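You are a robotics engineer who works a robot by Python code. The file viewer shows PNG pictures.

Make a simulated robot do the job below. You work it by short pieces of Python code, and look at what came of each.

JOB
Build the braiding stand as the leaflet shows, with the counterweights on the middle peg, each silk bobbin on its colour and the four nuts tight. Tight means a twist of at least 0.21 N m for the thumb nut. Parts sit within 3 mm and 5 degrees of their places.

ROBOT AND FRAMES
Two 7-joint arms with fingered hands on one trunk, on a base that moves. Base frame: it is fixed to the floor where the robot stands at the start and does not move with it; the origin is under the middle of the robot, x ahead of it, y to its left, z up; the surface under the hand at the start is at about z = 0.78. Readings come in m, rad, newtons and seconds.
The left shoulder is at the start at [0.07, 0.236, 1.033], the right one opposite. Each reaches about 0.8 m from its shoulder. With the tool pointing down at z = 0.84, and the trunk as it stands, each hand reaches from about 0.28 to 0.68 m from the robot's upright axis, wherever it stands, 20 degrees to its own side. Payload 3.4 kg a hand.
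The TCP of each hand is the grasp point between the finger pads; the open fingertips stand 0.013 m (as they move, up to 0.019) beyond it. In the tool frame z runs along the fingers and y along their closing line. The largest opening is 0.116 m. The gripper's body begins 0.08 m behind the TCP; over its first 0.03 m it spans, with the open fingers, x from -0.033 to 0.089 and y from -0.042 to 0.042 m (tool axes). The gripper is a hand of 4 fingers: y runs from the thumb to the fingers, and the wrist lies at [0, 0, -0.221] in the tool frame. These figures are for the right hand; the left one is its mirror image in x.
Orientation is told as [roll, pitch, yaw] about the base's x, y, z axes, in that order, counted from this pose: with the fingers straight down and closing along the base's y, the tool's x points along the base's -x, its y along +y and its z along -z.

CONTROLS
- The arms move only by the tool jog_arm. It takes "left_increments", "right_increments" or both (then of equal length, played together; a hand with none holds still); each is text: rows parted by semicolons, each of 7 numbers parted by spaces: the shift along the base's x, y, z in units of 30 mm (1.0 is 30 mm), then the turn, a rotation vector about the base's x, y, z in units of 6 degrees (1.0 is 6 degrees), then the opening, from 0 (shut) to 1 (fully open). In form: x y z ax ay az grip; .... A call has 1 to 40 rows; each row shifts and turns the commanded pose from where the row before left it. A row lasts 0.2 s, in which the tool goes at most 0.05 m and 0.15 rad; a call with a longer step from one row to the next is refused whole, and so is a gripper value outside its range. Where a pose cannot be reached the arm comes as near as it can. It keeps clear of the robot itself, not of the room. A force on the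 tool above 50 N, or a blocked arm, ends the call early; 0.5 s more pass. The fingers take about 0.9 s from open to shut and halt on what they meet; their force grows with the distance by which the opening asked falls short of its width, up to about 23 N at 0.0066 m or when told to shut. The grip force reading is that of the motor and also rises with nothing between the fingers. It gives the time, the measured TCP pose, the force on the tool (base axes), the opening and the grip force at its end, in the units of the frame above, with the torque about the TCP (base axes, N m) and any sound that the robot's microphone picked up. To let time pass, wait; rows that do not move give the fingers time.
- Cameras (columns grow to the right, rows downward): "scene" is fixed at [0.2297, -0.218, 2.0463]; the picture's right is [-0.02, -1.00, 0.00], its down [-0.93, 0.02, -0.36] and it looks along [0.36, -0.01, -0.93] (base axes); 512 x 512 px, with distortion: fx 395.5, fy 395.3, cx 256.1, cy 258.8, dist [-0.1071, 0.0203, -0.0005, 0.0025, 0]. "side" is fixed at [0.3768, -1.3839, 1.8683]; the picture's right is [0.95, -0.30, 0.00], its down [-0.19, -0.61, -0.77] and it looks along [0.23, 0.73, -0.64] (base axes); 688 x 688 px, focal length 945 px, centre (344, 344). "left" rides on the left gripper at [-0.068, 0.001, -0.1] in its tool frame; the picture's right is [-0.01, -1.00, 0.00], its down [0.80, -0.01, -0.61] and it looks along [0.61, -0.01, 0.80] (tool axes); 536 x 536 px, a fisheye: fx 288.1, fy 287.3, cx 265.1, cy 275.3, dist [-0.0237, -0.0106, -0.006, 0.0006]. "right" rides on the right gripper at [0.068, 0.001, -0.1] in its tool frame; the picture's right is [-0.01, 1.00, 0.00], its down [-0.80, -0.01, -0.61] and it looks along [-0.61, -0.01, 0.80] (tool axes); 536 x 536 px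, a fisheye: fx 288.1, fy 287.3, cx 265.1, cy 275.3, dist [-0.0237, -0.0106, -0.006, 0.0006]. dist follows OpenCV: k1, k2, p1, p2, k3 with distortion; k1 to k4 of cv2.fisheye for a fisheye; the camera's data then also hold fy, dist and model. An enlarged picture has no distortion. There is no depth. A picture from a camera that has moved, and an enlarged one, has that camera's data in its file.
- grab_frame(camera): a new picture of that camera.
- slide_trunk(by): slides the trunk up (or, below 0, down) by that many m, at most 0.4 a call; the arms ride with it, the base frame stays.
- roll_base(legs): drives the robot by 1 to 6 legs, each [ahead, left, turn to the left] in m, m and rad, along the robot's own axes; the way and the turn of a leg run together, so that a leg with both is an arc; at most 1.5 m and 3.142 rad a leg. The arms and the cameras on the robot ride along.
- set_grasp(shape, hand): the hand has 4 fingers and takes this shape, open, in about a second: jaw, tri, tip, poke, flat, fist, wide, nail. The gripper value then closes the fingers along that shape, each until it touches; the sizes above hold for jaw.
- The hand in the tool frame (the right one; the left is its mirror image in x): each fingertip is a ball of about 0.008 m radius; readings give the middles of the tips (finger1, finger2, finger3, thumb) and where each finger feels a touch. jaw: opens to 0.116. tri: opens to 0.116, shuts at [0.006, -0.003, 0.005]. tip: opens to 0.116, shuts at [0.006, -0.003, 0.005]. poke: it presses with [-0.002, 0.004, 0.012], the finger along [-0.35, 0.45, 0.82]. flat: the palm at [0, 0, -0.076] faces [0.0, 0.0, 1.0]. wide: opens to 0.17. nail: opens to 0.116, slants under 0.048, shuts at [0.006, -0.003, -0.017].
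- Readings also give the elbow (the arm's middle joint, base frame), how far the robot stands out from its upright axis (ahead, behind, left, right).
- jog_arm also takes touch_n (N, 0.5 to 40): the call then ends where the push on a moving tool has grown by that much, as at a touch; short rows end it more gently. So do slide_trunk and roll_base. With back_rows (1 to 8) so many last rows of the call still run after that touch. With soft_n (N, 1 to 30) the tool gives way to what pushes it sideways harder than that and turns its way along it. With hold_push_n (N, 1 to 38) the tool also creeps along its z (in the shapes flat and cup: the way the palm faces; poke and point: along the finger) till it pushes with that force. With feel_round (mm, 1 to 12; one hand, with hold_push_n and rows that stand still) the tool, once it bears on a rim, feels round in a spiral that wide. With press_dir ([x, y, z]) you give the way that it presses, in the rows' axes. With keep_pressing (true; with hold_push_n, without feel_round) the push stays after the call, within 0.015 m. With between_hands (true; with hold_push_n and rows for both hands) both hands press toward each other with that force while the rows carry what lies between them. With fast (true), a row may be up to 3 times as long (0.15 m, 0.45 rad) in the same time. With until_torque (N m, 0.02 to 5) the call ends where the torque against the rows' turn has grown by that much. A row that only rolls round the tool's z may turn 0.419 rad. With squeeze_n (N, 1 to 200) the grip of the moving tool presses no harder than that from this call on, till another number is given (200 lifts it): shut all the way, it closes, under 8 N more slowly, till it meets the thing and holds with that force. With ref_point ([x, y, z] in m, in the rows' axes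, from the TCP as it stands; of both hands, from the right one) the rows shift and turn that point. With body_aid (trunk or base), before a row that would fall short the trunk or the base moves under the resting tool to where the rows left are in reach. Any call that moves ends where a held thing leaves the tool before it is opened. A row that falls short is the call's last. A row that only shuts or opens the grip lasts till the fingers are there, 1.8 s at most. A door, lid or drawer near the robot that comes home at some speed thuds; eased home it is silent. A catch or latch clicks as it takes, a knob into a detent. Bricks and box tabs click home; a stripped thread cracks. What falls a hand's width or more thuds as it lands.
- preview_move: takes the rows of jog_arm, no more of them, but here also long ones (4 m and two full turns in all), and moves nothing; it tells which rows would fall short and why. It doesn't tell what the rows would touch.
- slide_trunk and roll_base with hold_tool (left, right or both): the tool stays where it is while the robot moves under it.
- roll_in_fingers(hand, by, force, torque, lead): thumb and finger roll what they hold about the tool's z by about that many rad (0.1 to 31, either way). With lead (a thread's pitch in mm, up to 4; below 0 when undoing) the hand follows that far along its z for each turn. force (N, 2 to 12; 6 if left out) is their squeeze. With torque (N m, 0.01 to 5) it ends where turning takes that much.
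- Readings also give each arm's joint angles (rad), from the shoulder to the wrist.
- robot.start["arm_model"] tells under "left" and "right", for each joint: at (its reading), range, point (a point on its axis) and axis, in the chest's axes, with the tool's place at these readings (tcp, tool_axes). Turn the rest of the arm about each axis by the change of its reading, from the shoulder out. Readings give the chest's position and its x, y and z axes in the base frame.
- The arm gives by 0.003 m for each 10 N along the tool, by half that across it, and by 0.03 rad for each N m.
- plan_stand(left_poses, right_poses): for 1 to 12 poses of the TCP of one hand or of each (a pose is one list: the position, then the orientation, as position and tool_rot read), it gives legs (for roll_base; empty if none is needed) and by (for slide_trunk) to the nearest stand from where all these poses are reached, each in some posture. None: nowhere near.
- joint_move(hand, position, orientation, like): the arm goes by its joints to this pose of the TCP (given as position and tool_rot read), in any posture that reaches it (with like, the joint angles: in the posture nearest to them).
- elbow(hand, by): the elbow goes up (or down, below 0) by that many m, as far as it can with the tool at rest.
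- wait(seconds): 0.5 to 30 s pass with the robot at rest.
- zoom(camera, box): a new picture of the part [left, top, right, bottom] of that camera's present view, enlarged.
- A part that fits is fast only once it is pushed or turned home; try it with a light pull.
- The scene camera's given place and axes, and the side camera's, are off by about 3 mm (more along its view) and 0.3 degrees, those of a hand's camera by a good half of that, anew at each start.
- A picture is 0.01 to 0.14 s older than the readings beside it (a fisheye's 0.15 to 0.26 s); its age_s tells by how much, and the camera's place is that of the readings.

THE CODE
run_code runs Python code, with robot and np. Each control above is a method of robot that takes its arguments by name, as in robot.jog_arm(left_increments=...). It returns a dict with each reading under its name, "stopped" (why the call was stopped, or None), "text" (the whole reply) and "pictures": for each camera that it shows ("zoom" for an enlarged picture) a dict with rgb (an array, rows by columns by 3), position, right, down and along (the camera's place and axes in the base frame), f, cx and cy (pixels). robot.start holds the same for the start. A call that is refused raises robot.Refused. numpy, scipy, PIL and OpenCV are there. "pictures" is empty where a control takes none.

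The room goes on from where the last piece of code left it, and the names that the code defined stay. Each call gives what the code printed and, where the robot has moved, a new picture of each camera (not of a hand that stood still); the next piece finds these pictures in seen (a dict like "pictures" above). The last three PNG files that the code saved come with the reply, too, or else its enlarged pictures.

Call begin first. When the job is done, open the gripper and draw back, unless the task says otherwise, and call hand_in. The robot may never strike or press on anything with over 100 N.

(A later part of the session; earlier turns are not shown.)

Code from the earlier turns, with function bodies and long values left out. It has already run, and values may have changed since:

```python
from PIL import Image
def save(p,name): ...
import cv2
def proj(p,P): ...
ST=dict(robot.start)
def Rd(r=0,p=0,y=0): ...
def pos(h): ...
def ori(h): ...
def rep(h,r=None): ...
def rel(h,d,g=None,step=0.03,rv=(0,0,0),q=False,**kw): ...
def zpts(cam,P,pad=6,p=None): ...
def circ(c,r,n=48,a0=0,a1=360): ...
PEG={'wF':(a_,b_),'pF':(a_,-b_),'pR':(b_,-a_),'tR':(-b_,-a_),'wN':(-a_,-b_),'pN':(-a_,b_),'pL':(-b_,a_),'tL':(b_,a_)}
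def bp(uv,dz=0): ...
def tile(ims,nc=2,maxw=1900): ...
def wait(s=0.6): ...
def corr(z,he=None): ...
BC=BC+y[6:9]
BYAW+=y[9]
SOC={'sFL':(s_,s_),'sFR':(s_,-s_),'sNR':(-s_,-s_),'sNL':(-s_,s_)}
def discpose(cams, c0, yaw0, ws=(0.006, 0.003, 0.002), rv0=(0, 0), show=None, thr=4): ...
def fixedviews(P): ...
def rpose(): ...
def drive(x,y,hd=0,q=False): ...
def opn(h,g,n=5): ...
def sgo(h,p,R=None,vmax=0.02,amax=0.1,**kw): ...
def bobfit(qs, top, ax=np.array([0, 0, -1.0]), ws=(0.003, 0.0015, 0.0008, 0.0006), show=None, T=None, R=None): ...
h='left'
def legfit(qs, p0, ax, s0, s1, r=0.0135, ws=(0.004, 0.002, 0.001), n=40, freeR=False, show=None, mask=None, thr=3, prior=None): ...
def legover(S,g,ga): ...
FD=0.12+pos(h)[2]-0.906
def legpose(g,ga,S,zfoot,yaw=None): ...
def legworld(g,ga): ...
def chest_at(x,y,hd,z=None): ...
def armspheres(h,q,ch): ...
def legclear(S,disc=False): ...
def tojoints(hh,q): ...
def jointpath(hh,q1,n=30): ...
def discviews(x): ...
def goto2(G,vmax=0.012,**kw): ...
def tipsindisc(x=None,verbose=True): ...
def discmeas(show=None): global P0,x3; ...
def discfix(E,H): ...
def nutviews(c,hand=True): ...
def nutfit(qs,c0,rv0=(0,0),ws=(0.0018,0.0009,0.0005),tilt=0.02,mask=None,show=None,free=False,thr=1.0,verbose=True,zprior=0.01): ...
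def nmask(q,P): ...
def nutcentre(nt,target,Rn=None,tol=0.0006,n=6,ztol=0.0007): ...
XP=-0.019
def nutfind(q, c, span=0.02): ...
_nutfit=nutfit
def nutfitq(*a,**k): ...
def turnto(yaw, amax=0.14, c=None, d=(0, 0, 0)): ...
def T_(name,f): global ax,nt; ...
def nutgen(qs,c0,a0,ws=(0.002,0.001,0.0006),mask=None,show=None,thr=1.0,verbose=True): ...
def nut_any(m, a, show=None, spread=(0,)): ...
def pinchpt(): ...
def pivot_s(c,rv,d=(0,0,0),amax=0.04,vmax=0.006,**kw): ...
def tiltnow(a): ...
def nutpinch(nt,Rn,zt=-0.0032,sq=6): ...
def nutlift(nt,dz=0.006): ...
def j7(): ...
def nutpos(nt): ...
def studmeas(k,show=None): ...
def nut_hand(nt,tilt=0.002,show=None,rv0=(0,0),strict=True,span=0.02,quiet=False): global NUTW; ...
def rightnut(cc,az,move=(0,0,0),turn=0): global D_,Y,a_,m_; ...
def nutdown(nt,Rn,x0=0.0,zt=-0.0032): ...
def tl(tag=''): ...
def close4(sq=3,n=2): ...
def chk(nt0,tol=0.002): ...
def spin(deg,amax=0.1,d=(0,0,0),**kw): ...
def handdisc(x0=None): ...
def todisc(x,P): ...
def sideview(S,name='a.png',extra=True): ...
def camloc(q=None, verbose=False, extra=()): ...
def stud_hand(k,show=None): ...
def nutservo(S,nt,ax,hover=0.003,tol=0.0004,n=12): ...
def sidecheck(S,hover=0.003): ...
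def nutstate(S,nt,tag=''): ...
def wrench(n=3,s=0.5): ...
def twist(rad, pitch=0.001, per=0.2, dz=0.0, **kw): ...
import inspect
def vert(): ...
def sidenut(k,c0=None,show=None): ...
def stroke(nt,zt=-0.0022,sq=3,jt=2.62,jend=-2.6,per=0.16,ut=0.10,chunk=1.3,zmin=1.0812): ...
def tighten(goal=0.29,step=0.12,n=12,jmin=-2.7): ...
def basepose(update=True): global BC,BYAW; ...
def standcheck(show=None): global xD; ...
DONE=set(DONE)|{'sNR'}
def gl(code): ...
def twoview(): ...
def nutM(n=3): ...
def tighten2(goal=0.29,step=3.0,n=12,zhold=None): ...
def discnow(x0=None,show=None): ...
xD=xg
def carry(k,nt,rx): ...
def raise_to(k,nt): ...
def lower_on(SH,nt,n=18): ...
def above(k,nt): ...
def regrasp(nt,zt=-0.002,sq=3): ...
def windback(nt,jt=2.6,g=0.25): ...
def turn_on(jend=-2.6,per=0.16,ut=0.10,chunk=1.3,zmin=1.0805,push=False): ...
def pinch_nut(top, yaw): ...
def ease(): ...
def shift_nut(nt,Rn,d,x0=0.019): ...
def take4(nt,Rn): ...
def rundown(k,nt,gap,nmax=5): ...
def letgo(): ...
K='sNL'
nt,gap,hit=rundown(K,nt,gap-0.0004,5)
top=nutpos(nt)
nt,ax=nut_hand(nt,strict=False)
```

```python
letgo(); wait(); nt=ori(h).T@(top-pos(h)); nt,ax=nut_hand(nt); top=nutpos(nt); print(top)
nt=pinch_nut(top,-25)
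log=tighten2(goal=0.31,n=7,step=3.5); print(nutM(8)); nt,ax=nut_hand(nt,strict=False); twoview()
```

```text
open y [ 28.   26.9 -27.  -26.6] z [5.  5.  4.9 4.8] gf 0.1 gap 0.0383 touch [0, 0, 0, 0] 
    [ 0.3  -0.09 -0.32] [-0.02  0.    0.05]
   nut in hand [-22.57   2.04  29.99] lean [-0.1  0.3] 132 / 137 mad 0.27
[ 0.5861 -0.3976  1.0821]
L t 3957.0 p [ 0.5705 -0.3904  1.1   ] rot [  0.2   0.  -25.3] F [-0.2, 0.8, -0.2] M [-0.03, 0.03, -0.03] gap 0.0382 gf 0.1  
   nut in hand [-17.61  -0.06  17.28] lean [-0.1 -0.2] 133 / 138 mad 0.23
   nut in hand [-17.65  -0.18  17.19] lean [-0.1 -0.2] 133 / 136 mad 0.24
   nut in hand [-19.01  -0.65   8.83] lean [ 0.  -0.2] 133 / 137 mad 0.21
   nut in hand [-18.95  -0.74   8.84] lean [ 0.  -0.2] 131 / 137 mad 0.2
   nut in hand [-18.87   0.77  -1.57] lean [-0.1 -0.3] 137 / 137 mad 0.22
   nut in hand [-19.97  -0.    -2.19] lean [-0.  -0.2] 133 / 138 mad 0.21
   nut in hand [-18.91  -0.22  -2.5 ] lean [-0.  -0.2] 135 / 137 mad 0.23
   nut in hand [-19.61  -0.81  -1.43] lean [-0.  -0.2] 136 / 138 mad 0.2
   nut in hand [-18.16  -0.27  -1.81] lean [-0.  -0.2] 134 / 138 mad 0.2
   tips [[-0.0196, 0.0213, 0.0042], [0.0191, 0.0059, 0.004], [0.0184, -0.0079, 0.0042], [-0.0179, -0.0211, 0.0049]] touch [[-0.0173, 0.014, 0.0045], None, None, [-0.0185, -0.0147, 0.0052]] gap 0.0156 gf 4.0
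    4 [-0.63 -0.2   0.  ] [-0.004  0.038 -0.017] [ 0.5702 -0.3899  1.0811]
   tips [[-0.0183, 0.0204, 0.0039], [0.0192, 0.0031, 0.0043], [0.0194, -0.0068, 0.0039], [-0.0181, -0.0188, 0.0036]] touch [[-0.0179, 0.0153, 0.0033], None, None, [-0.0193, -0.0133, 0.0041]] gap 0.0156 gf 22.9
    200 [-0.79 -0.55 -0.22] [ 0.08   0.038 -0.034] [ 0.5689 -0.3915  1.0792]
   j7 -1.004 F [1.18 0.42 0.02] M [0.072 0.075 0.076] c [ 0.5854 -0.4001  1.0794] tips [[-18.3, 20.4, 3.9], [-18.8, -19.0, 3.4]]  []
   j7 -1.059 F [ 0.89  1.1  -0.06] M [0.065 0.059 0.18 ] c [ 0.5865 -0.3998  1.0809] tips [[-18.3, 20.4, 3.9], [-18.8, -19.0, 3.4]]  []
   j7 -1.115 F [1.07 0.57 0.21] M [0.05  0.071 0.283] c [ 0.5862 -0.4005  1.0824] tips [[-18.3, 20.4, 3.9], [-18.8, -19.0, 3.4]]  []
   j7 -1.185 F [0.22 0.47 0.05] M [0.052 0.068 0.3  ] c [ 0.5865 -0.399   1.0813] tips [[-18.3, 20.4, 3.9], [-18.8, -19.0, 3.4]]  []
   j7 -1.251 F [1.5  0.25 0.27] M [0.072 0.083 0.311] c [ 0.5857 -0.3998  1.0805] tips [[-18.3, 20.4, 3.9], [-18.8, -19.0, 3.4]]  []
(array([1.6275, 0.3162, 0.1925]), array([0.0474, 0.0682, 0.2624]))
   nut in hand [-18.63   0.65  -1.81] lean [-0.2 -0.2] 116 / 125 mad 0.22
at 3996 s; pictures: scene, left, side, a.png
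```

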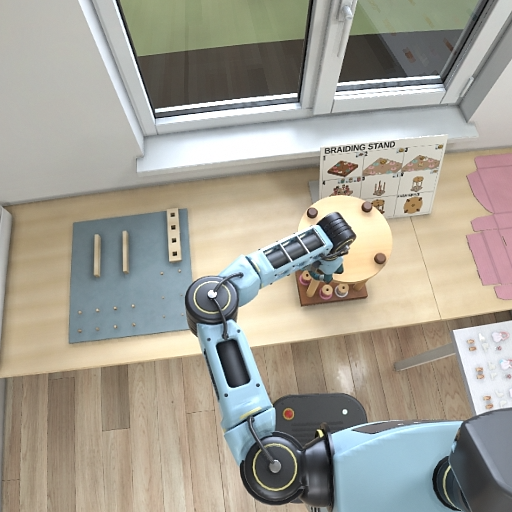

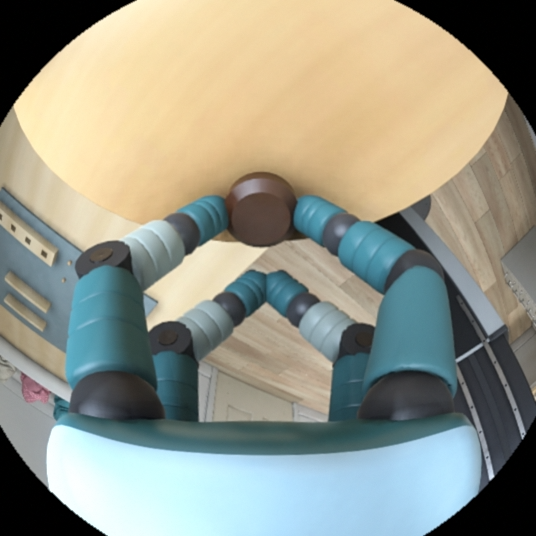

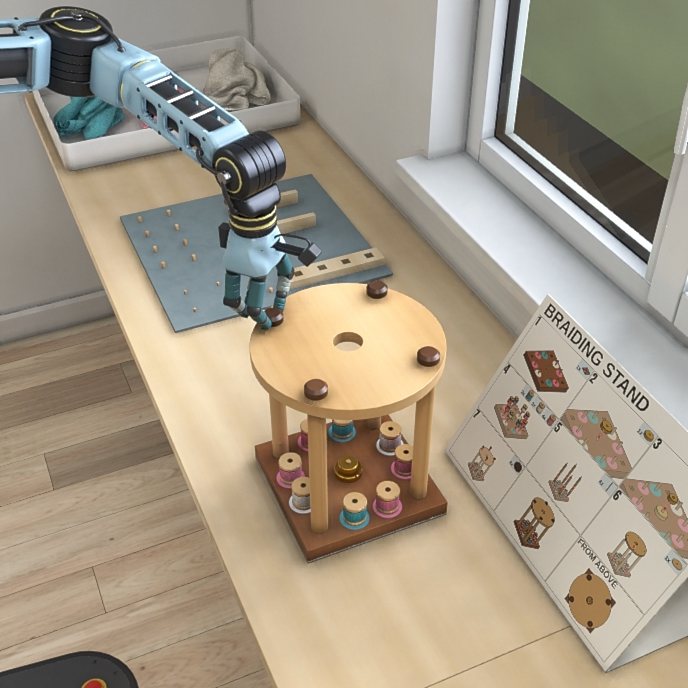

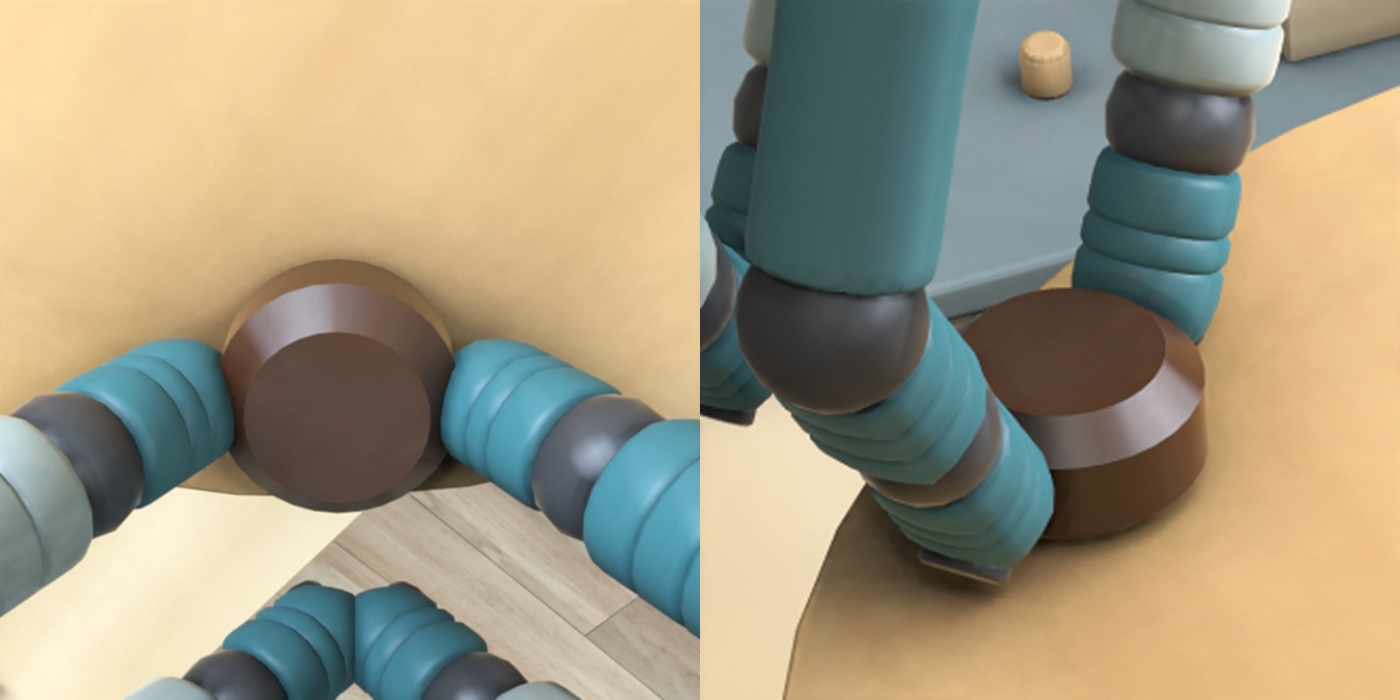

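```python
log=tighten2(goal=0.315,n=2,step=3.0); ease(); letgo()
sgo(h,np.r_[rpose()[0]+0.52,rpose()[1]+0.075,1.125],Rd(0,0,60),amax=0.15); print(j7())
hr=pos(h)[:2]-rpose()[:2]; drive(0.07,-0.625); rep(h); standcheck()
top=np.r_[0.6025,-0.5545,1.082]; sgo(h,top-Rd(0,0,60)@np.array([XP,0,0.03]),Rd(0,0,60),vmax=0.008); wait()
nt=ori(h).T@(top-pos(h)); nt,ax=nut_hand(nt); top=nutpos(nt); print(top)
nt=pinch_nut(top,60)
log=tighten2(goal=0.315,n=9,step=3.5); print(nutM(6)); nt,ax=nut_hand(nt,strict=False); twoview()
```

```text
j7 -1.306 F [ 1.29 -1.42 -2.05] M [0.048 0.091 0.315] c [ 0.586  -0.3976  1.0808] tips [[-18.3, 20.4, 3.9], [-18.8, -19.0, 3.4]]  []
   ease j7 -1.307 [ 1.75 -1.1  -1.73] [0.058 0.104 0.291]
   ease j7 -1.281 [-0.5  -0.77 -0.04] [0.023 0.087 0.18 ]
   ease j7 -1.239 [ 1.64  0.36 -0.13] [0.057 0.048 0.071]
   ease j7 -1.227 [1.76 0.4  0.05] [0.036 0.041 0.019]
   open y [ 26.5  27.3 -26.9 -26.6] z [5.5 5.1 6.  5. ] gf 0.1 gap 0.0377 touch [0, 0, 0, 0] 
    [ 0.09 -0.32  0.39] [-0.02  0.    0.  ]
L t 4017.1 p [ 0.5956 -0.3974  1.1254] rot [ 0.1 -0.3 60.2] F [0.1, -0.4, 0.2] M [0.0, -0.02, 0.03] gap 0.0377 gf 0.0  
0.478
robot [ 0.0696 -0.6234  0.    ] 
L t 4019.4 p [ 0.5885 -0.5499  1.1256] rot [ 0.  -0.3 59.8] F [-0.8, 0.2, -0.4] M [0.01, 0.0, 0.03] gap 0.0377 gf 0.0  
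   base moved in all [1.08 0.44 0.  ] deg -0.2 n 307 mad 0.10
disc c [ 0.6717 -0.4688  1.0663] tilt [-0.2   0.31] yaw 3.25 n 179 res 0.37
   disc off base centre [-0.42 -0.22] yaw off -2.75 height 0.48
L t 4021.2 p [ 0.5922 -0.5724  1.1105] rot [ 0.2 -0.3 59.9] F [0.2, -0.2, 0.0] M [0.0, -0.01, -0.01] gap 0.0377 gf 0.1  
   nut in hand [-19.93   0.29  29.08] lean [ 0.4 -0.1] 124 / 135 mad 0.27
[ 0.6019 -0.555   1.0816]
L t 4022.7 p [ 0.5933 -0.5714  1.1003] rot [-0.1  0.1 59.9] F [0.8, 0.1, -0.1] M [0.0, 0.01, 0.01] gap 0.0377 gf 0.1  
   nut in hand [-18.86   1.92  18.76] lean [-0.  0.] 126 / 135 mad 0.22
   nut in hand [-18.79   1.92  18.94] lean [-0.  0.] 127 / 136 mad 0.24
   nut in hand [-18.82   0.6    8.24] lean [-0.1 -0. ] 125 / 137 mad 0.25
   nut in hand [-18.72   0.58   8.17] lean [-0.1 -0. ] 127 / 136 mad 0.2
   nut in hand [-19.31  -0.01  -0.79] lean [-0.1  0. ] 124 / 136 mad 0.23
   nut in hand [-19.3    0.33  -1.33] lean [-0.  -0.1] 124 / 135 mad 0.27
   tips [[-0.0192, 0.0216, 0.0049], [0.0194, 0.0063, 0.0043], [0.0192, -0.0054, 0.004], [-0.0177, -0.0201, 0.0037]] touch [[-0.0179, 0.0154, 0.0042], None, None, [-0.0183, -0.0141, 0.0037]] gap 0.0162 gf 3.9
    4 [ 0.34 -0.26  0.06] [-0.02   0.027 -0.042] [ 0.5934 -0.5705  1.0816]
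   tips [[-0.0188, 0.0202, 0.0047], [0.0188, 0.0057, 0.0032], [0.019, -0.0056, 0.0029], [-0.0179, -0.0188, 0.0034]] touch [[-0.0176, 0.0147, 0.0053], None, None, [-0.0181, -0.0142, 0.0045]] gap 0.0151 gf 22.7
    200 [ 0.57 -0.11  0.15] [-0.012  0.029 -0.005] [ 0.5935 -0.5705  1.0814]
   j7 0.412 F [ 2.33 -0.25 -0.2 ] M [-0.039 -0.019  0.106] c [ 0.6019 -0.5547  1.0798] tips [[-18.8, 20.2, 4.7], [-18.8, -18.9, 4.2]]  []
   j7 0.353 F [ 2.21 -2.15  0.22] M [-0.031 -0.008  0.221] c [ 0.6015 -0.5533  1.0798] tips [[-18.8, 20.2, 4.7], [-18.8, -18.9, 4.2]]  []
   j7 0.295 F [-1.03  0.07  0.26] M [-0.014  0.032  0.318] c [ 0.6026 -0.5554  1.0804] tips [[-18.8, 20.2, 4.7], [-17.1, -19.2, 3.8]]  []
(array([-0.475 ,  0.96  , -0.1717]), array([-0.0197,  0.026 ,  0.2597]))
   nut in hand [-19.31   0.71  -1.89] lean [-0.1 -0.1] 107 / 127 mad 0.26
at 4048 s; pictures: scene, right, left, side, a.png
```

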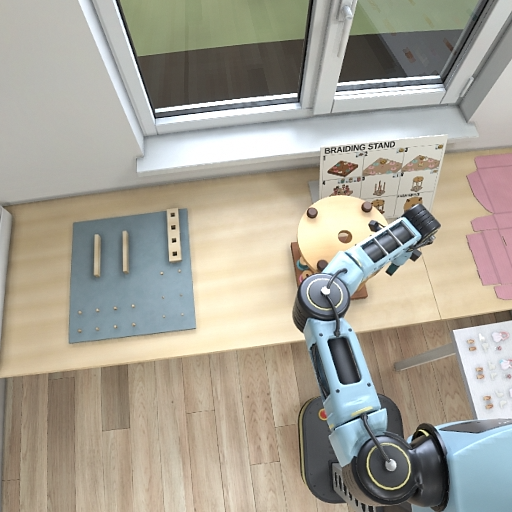

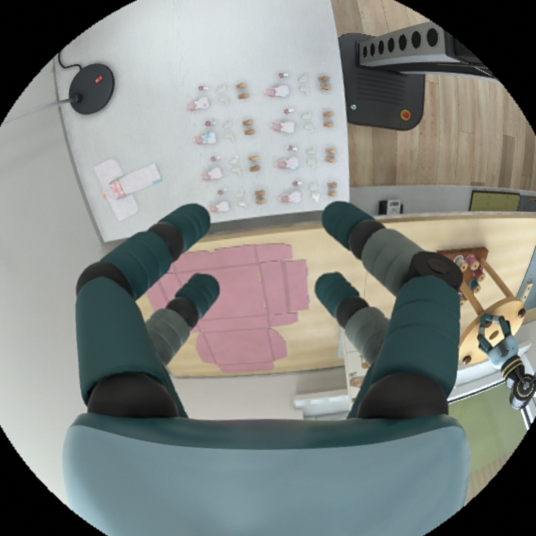

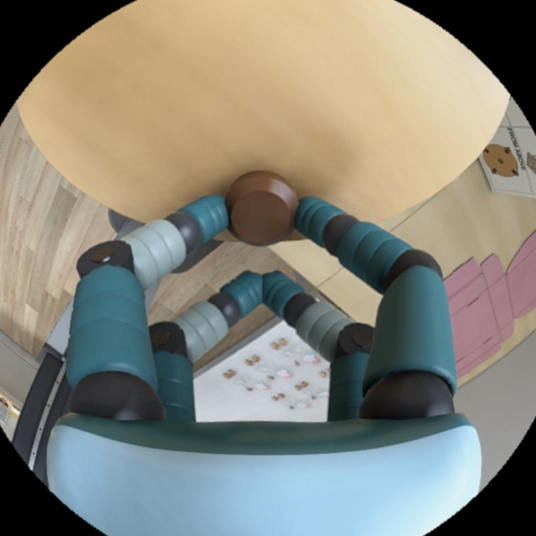

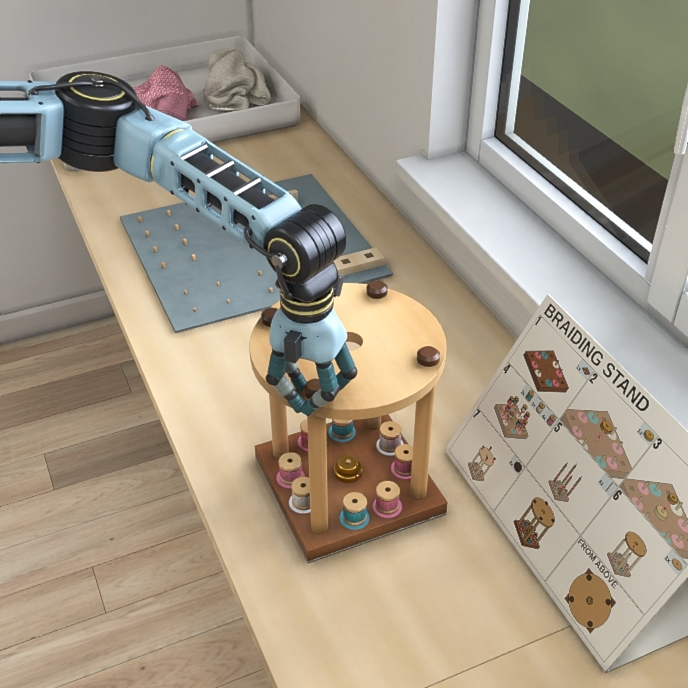

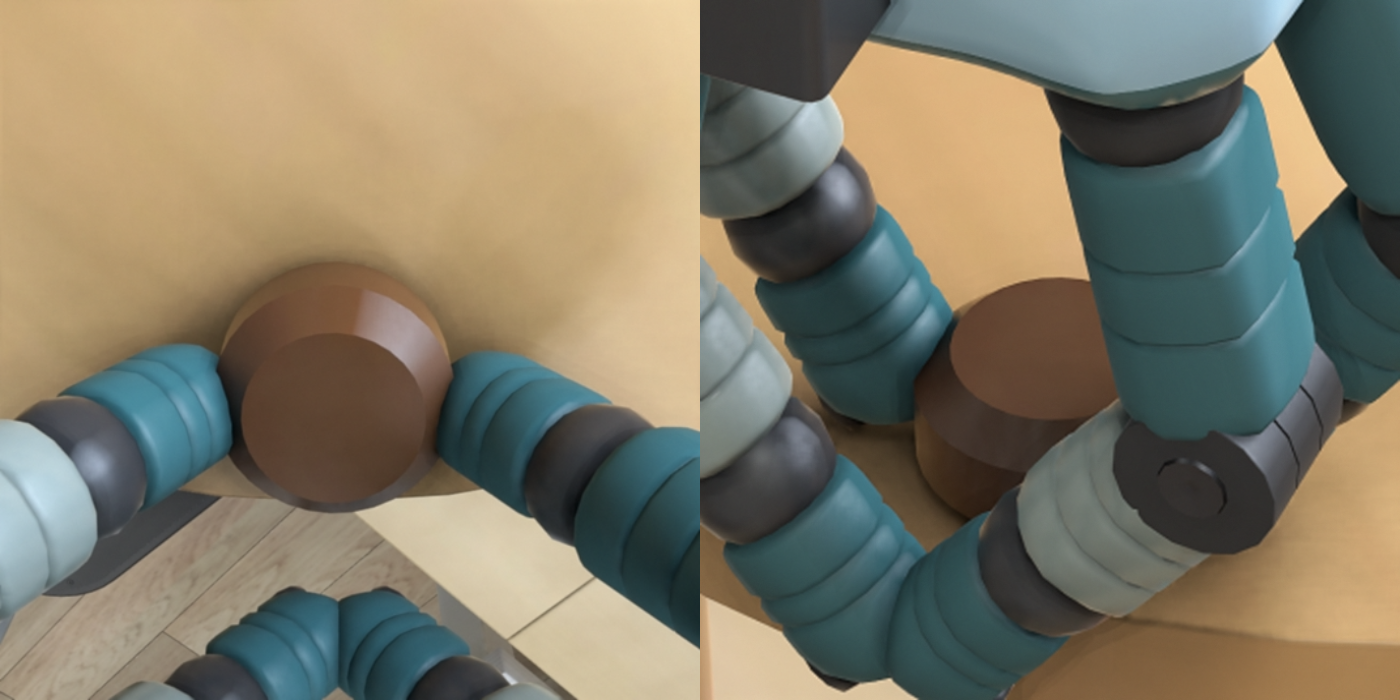

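```python
log=tighten2(goal=0.31,n=2,step=3.0); ease(); letgo()
rel(h,[0,0,0.03],q=True); opn(h,0.6); drive(0.0,-0.15); rep(h)
basepose()
for k_ in('sNR','sFL','sFR','sNL'):
    c0=np.r_[bp(SOC[k_])[:2],1.0818]; V=nutviews(c0,hand=False); x_=_nutfit(V,c0,ws=(0.0018,0.001,0.0005),tilt=0.02,verbose=False)
    print(k_,'nut top off its place (mm)',((x_[:3]-c0)*1e3).round(2),'tilt',np.degrees(x_[3:5]).round(1))
x_=discpose(discviews(xD),xD[:3],BYAW); print('disc off',((x_[:3]-np.r_[BC[:2],1.0658])*1e3).round(2))
V=fixedviews(np.vstack([circ(BC-[0,0,0.02],0.16)[0],circ(xD[:3]+[0,0,0.02],0.14)[0]])); save(tile([cv2.resize(v['rgb'],(950,950)) for v in V]),'a.png')
```

```text
j7 0.243 F [1.04 1.26 0.15] M [-0.001  0.02   0.248] c [ 0.6016 -0.5545  1.0796] tips [[-18.8, 20.2, 4.7], [-17.1, -19.2, 3.8]]  []
   j7 0.195 F [ 1.2  -0.8  -0.13] M [ 0.018 -0.01   0.293] c [ 0.6027 -0.5543  1.0812] tips [[-18.8, 20.2, 4.7], [-17.1, -19.2, 3.8]]  []
   ease j7 0.192 [ 0.77 -1.29 -0.14] [-0.036 -0.012  0.211]
   ease j7 0.215 [ 0.49 -0.59  1.3 ] [ 0.002 -0.011  0.094]
   ease j7 0.241 [1.18 1.61 1.92] [0.007 0.016 0.049]
   ease j7 0.253 [ 0.05  0.28 -0.11] [0.004 0.009 0.001]
   open y [ 27.3  27.4 -27.2 -27.9] z [5.  6.2 5.  4.6] gf 0.1 gap 0.0379 touch [0, 0, 0, 0] 
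    [-0.15 -0.15 -0.44] [0.   0.03 0.  ]
robot [-0.0038 -0.1529  0.01  ] 
L t 4073.4 p [ 0.5165 -0.0965  1.1399] rot [ 0.3  0.2 48.2] F [-1.1, 0.0, -0.1] M [0.02, 0.0, 0.0] gap 0.07 gf 0.0  
   base moved in all [1.04 0.43 0.  ] deg -0.2 n 346 mad 0.10
sNR nut top off its place (mm) [ 0.24 -0.21 -0.2 ] tilt [0.  0.1]
sFL nut top off its place (mm) [ 0.48  0.1  -0.19] tilt [0.  0.2]
sFR nut top off its place (mm) [ 0.58 -0.25 -0.29] tilt [ 0. -0.]
sNL nut top off its place (mm) [ 0.43  0.27 -0.13] tilt [-0.   0.2]
disc c [ 0.6718 -0.4692  1.0656] tilt [0.11 0.07] yaw 9.48 n 210 res 0.34
disc off [-0.33 -0.55 -0.18]
at 4073 s; pictures: scene, right, left, side, a.png
```

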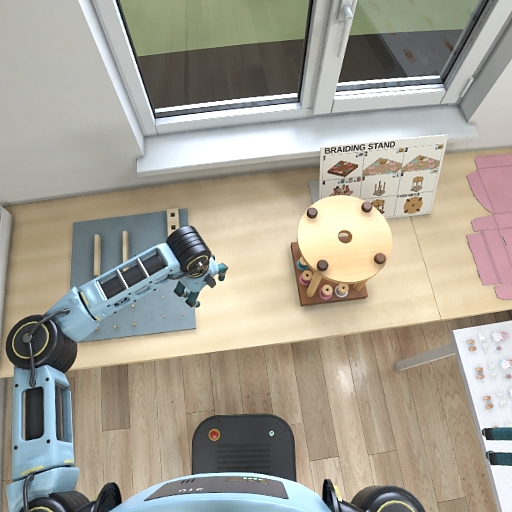

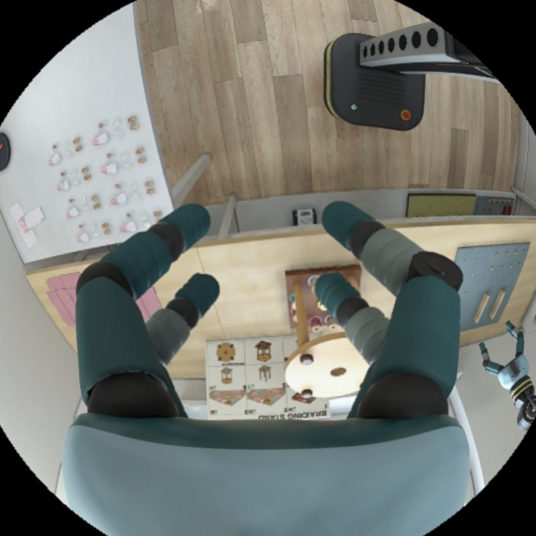

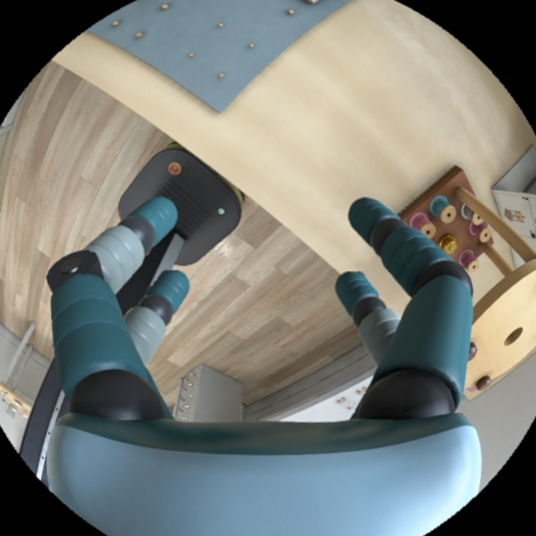

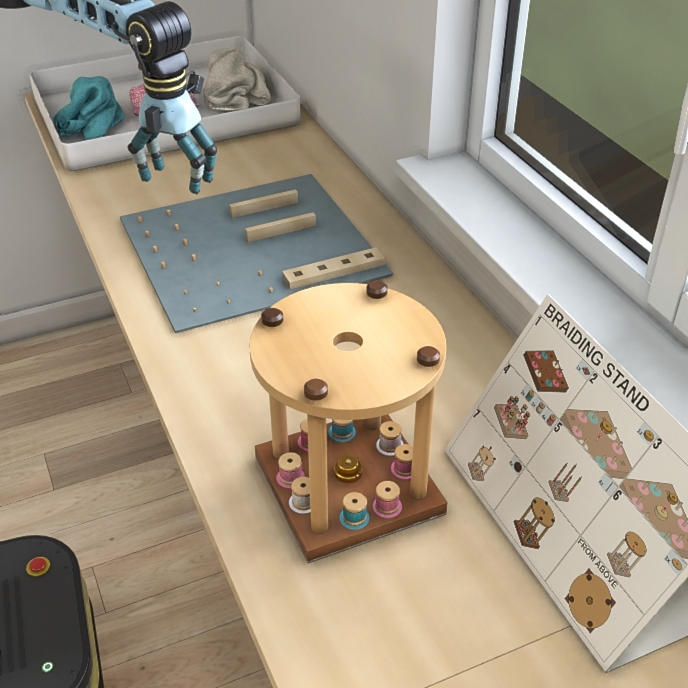

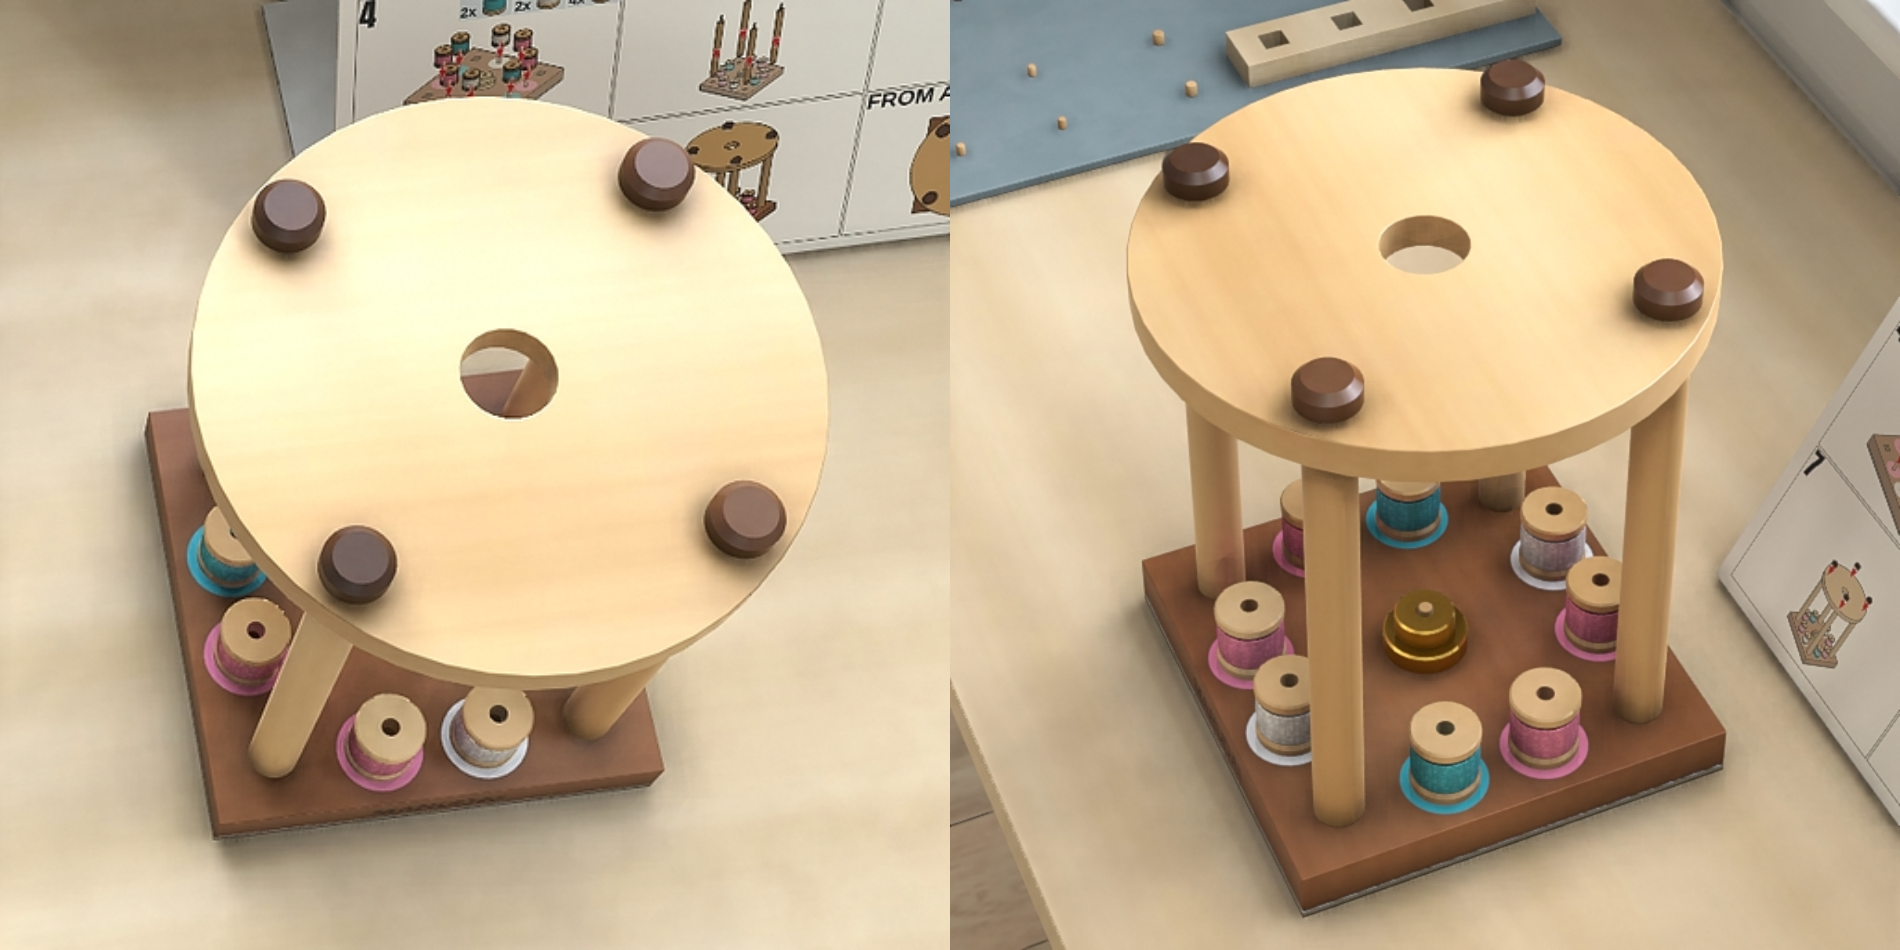

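```python
import os,glob
print(os.getcwd(), len(os.listdir('.')), [f for f in glob.glob('**/4724*',recursive=True)+glob.glob('/tmp/**/4724*',recursive=True)][:4])
ims=[]
for k_ in('sNR','sFR','sNL','sFL'):
    c=bp(SOC[k_]); ims.append(cv2.resize(zpts('side',np.vstack([circ(c,0.018)[0],circ(c+[0,0,0.02],0.018)[0]]),pad=1)['rgb'],(475,475)))
P=np.array([bp((a*0.11,b*0.11)) for a in(-1,1) for b in(-1,1)]); qs=corr(zpts('side',P))
save(np.vstack([tile(ims,4,maxw=1900),np.pad(cv2.resize(qs['rgb'],(950,950)),((0,0),(0,950),(0,0)))]),'a.png')
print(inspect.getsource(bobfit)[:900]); print(PEG)
```

```text
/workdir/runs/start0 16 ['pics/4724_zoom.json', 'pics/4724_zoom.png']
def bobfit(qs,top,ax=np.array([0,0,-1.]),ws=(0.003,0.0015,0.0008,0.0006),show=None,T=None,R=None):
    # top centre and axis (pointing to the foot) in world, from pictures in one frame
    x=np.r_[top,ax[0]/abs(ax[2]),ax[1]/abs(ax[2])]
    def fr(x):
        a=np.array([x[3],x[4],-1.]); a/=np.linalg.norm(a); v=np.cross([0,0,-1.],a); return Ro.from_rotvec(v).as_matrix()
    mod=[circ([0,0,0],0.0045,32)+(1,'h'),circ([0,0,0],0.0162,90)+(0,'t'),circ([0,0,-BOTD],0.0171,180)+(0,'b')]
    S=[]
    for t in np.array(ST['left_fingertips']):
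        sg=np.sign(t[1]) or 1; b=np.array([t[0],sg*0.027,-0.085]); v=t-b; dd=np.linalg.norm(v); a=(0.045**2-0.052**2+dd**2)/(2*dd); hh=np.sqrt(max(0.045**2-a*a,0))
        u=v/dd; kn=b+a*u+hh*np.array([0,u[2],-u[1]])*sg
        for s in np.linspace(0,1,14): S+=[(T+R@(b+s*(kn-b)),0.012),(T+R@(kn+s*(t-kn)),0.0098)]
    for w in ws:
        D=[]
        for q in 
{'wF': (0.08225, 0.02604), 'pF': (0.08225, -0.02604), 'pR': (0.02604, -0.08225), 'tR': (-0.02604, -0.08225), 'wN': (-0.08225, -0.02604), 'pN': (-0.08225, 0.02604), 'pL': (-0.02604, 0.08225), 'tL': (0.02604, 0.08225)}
at 4073 s; pictures: a.png
```

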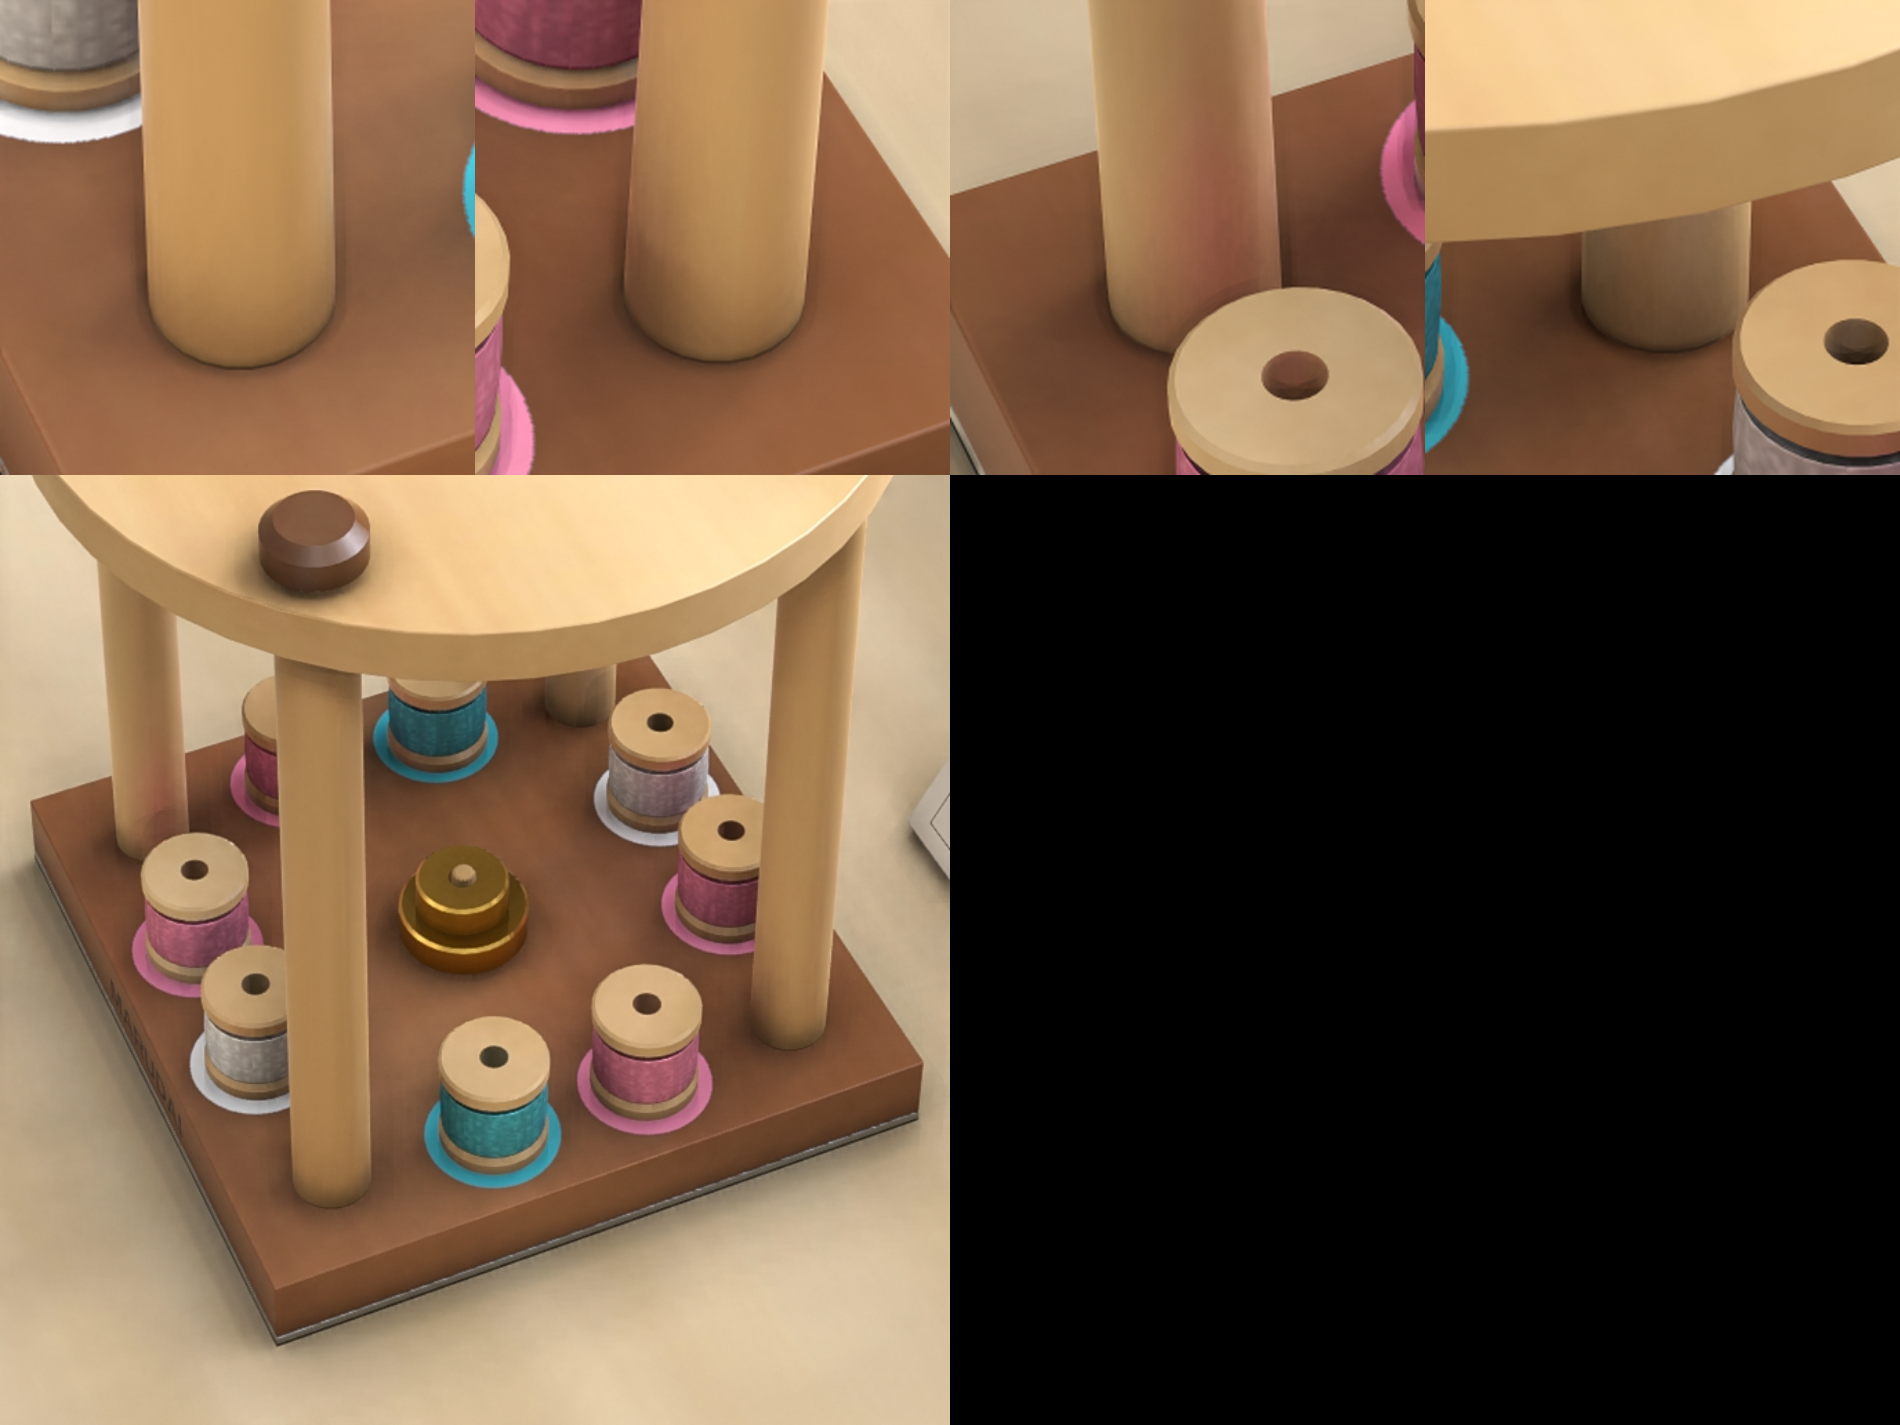

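```python
import json
print(open('pics/4724_zoom.json').read()[:600])
from scipy.ndimage import map_coordinates, gaussian_filter1d
def loadpic(n_):
    j=json.load(open('pics/%s_zoom.json'%n_)); j['rgb']=np.array(Image.open('pics/%s_zoom.png'%n_).convert('RGB')); j['cam']='side'
    for k_ in('position','right','down','along'): j[k_]=np.array(j[k_])
    return j
for n_ in range(4479,4500):
    if os.path.exists('pics/%d_zoom.json'%n_): j=loadpic(n_); print(n_,j['position'].round(2),round(j['f']))
```

```text
{"position": [0.3768, -1.3839, 1.8683], "right": [0.9534, -0.3016, 0.0], "down": [-0.1941, -0.6136, -0.7654], "along": [0.2309, 0.7297, -0.6436], "f": 3161.2, "cx": 322.4, "cy": -104.0, "age_s": 0.103}
4480 [ 0.23 -0.22  2.05] 2242
4482 [ 0.38 -1.38  1.87] 3161
4484 [ 0.23 -0.22  2.05] 1802
4486 [ 0.38 -1.38  1.87] 3005
4488 [ 0.38 -1.38  1.87] 15122
4490 [ 0.38 -1.38  1.87] 15122
4492 [ 0.38 -1.38  1.87] 15122
4498 [ 0.64 -0.5   1.2 ] 1382
at 4073 s; pictures: none, as the robot has not moved
```

```python
def unwrap(q,c,z0,z1,ang):
    c=np.array(c); v=np.array(q['position'])-c; a0=np.arctan2(v[1],v[0])
    p,a,r=legfit([q],np.r_[c[:2],c[2]+(z0+z1)/2],np.array([0,0,1.]),-(z1-z0)/2,(z1-z0)/2,r=RLEG,ws=(0.002,0.001,0.0005),n=14,prior=0.002)
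    zs=np.linspace(z0,z1,60); A,Z=np.meshgrid(a0+np.radians(ang),zs); P=np.c_[p[0]+RLEG*np.cos(A.ravel()),p[1]+RLEG*np.sin(A.ravel()),c[2]+Z.ravel()]
    uv=np.atleast_2d(proj(q,P)); g=np.log(q['rgb'].astype(float).sum(2)+1); I=map_coordinates(g,[uv[:,1],uv[:,0]],order=1).reshape(A.shape)
    return I-gaussian_filter1d(I,16,axis=1)
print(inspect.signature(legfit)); RLEG=0.011
ang=np.arange(-55,55.1,0.25); rows=[]
Pb=np.array([bp((a*0.11,b*0.11)) for a in(-1,1) for b in(-1,1)])
for k_,n_,z0,z1 in(('sNR',4488,0.006,0.03),('sFR',4490,0.006,0.03),('sNL',4492,0.016,0.035)):
    c=bp(SOC[k_]); qo=corr(loadpic(n_)); qn=corr(zpts('side',np.vstack([circ(c,0.018)[0],circ(c+[0,0,0.015],0.018)[0]]),pad=1))
    Io,In=[unwrap(q_,c,z0,z1,ang) for q_ in(qo,qn)]; po,pn=Io.mean(0),In.mean(0)
    sh=np.arange(-40,41); cc_=[np.corrcoef(po[60:-60],np.roll(pn,-s_)[60:-60])[0,1] for s_ in sh]; i_=int(np.argmax(cc_))
    print(k_,'turned by %.2f deg (ccw +), corr %.2f, at zero %.2f'%(sh[i_]*0.25,cc_[i_],cc_[40])); rows+=[Io,In,np.zeros((6,len(ang)))]
im=np.clip(128+np.vstack(rows)*6000,0,255); save(cv2.resize(np.dstack([im]*3),None,fx=3,fy=2),'a.png')
```

```text
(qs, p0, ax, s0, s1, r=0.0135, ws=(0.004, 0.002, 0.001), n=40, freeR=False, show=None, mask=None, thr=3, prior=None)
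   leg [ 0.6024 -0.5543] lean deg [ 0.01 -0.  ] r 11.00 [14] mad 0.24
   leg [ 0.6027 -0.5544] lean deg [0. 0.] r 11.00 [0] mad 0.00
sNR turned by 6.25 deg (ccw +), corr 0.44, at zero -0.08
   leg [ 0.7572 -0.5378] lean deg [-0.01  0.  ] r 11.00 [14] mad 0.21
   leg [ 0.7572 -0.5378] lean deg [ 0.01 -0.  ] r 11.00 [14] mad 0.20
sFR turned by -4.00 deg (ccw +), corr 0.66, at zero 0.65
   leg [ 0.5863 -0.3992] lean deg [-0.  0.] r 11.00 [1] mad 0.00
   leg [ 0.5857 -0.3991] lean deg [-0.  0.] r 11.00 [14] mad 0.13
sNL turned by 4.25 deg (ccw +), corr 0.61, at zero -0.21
at 4073 s; pictures: a.png
```

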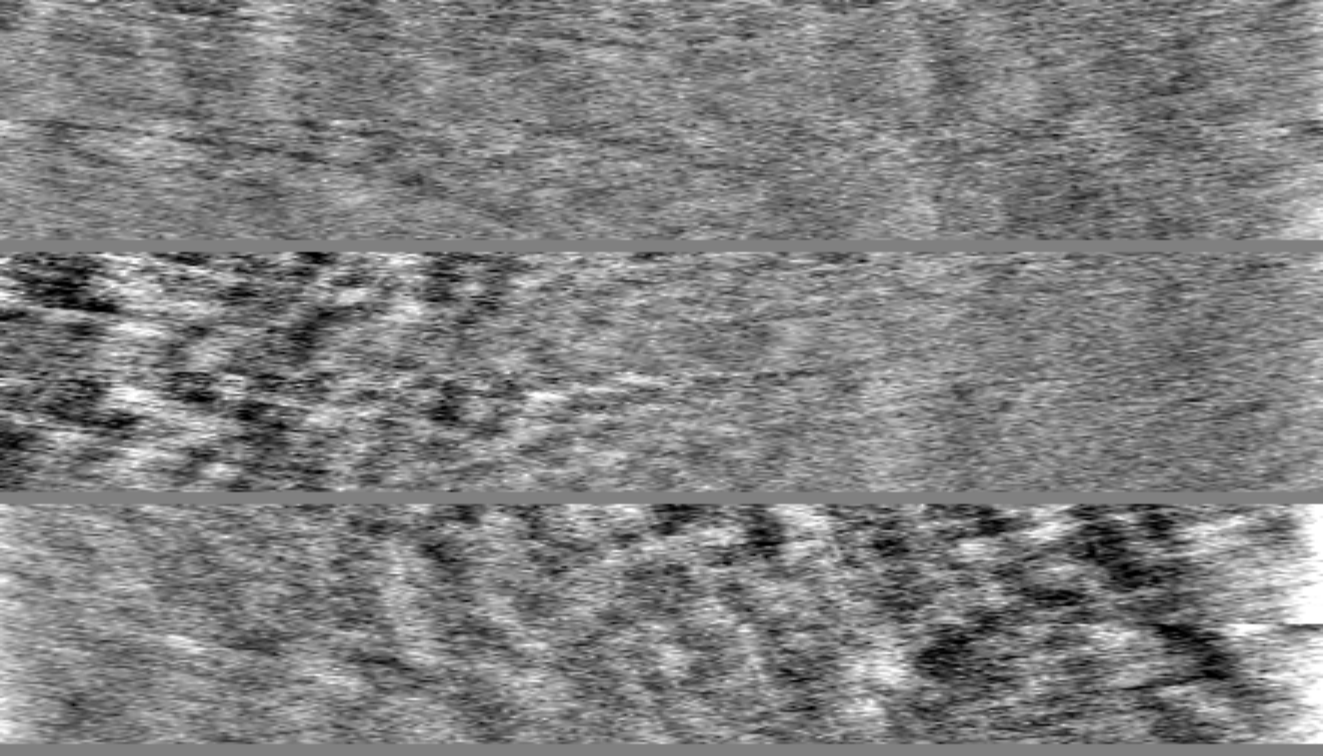

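```python
print(FD)
RLEG=0.0135; rows=[]
for k_,n_,z0,z1 in(('sNR',4488,0.006,0.03),('sFR',4490,0.006,0.03),('sNL',4492,0.016,0.035),('sNR',4724,0.01,0.17),('sFR',4724,0.01,0.17),('sNL',4724,0.02,0.12)):
    c=bp(SOC[k_]); qo=corr(loadpic(n_)); qn=corr(zpts('side',np.vstack([circ(c,0.018)[0],circ(c+[0,0,0.015],0.018)[0]]),pad=1)) if n_!=4724 else corr(zpts('side',Pb))
    Io,In=[unwrap(q_,c,z0,z1,ang) for q_ in(qo,qn)]; po,pn=Io.mean(0),In.mean(0)
    sh=np.arange(-40,41); cc_=[np.corrcoef(po[60:-60],np.roll(pn,-s_)[60:-60])[0,1] for s_ in sh]; i_=int(np.argmax(cc_))
    print(k_,'turned by %.2f deg (ccw +), corr %.2f, at zero %.2f'%(sh[i_]*0.25,cc_[i_],cc_[40])); rows+=[gaussian_filter1d(Io,8,axis=0),gaussian_filter1d(In,8,axis=0),np.zeros((6,len(ang)))]
im=np.clip(128+np.vstack(rows)*12000,0,255); save(cv2.resize(np.dstack([im]*3),None,fx=3,fy=1.3),'a.png')
```

```text
0.12929999999999986
   leg [ 0.6018 -0.5541] lean deg [ 0.02 -0.  ] r 13.50 [14] mad 0.19
   leg [ 0.6042 -0.5547] lean deg [ 0.02 -0.  ] r 13.50 [14] mad 0.20
sNR turned by -5.25 deg (ccw +), corr 0.38, at zero -0.33
   leg [ 0.7572 -0.5369] lean deg [ 0.01 -0.  ] r 13.50 [15] mad 0.30
   leg [ 0.7568 -0.5376] lean deg [ 0.02 -0.01] r 13.50 [14] mad 0.19
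sFR turned by -2.50 deg (ccw +), corr 0.73, at zero 0.70
   leg [ 0.5877 -0.3995] lean deg [ 0.03 -0.  ] r 13.50 [14] mad 0.29
   leg [ 0.585 -0.399] lean deg [-0.  0.] r 13.50 [14] mad 0.25
sNL turned by 4.50 deg (ccw +), corr 0.21, at zero 0.07
   leg [ 0.6019 -0.5545] lean deg [ 0. -0.] r 13.50 [17] mad 0.17
   leg [ 0.6042 -0.5541] lean deg [ 0.04 -0.01] r 13.50 [14] mad 0.18
sNR turned by 3.00 deg (ccw +), corr 0.44, at zero 0.28
   leg [ 0.7565 -0.5375] lean deg [-0.12  0.01] r 13.50 [13] mad 0.27
   leg [ 0.7556 -0.539 ] lean deg [-0.01  0.  ] r 13.50 [17] mad 0.32
sFR turned by 0.25 deg (ccw +), corr 0.93, at zero 0.93
   leg [ 0.5878 -0.3995] lean deg [-0.  0.] r 13.50 [14] mad 0.09
   leg [ 0.5879 -0.4   ] lean deg [ 0. -0.] r 13.50 [15] mad 0.15
sNL turned by -0.25 deg (ccw +), corr 0.89, at zero 0.89
at 4073 s; pictures: a.png
```

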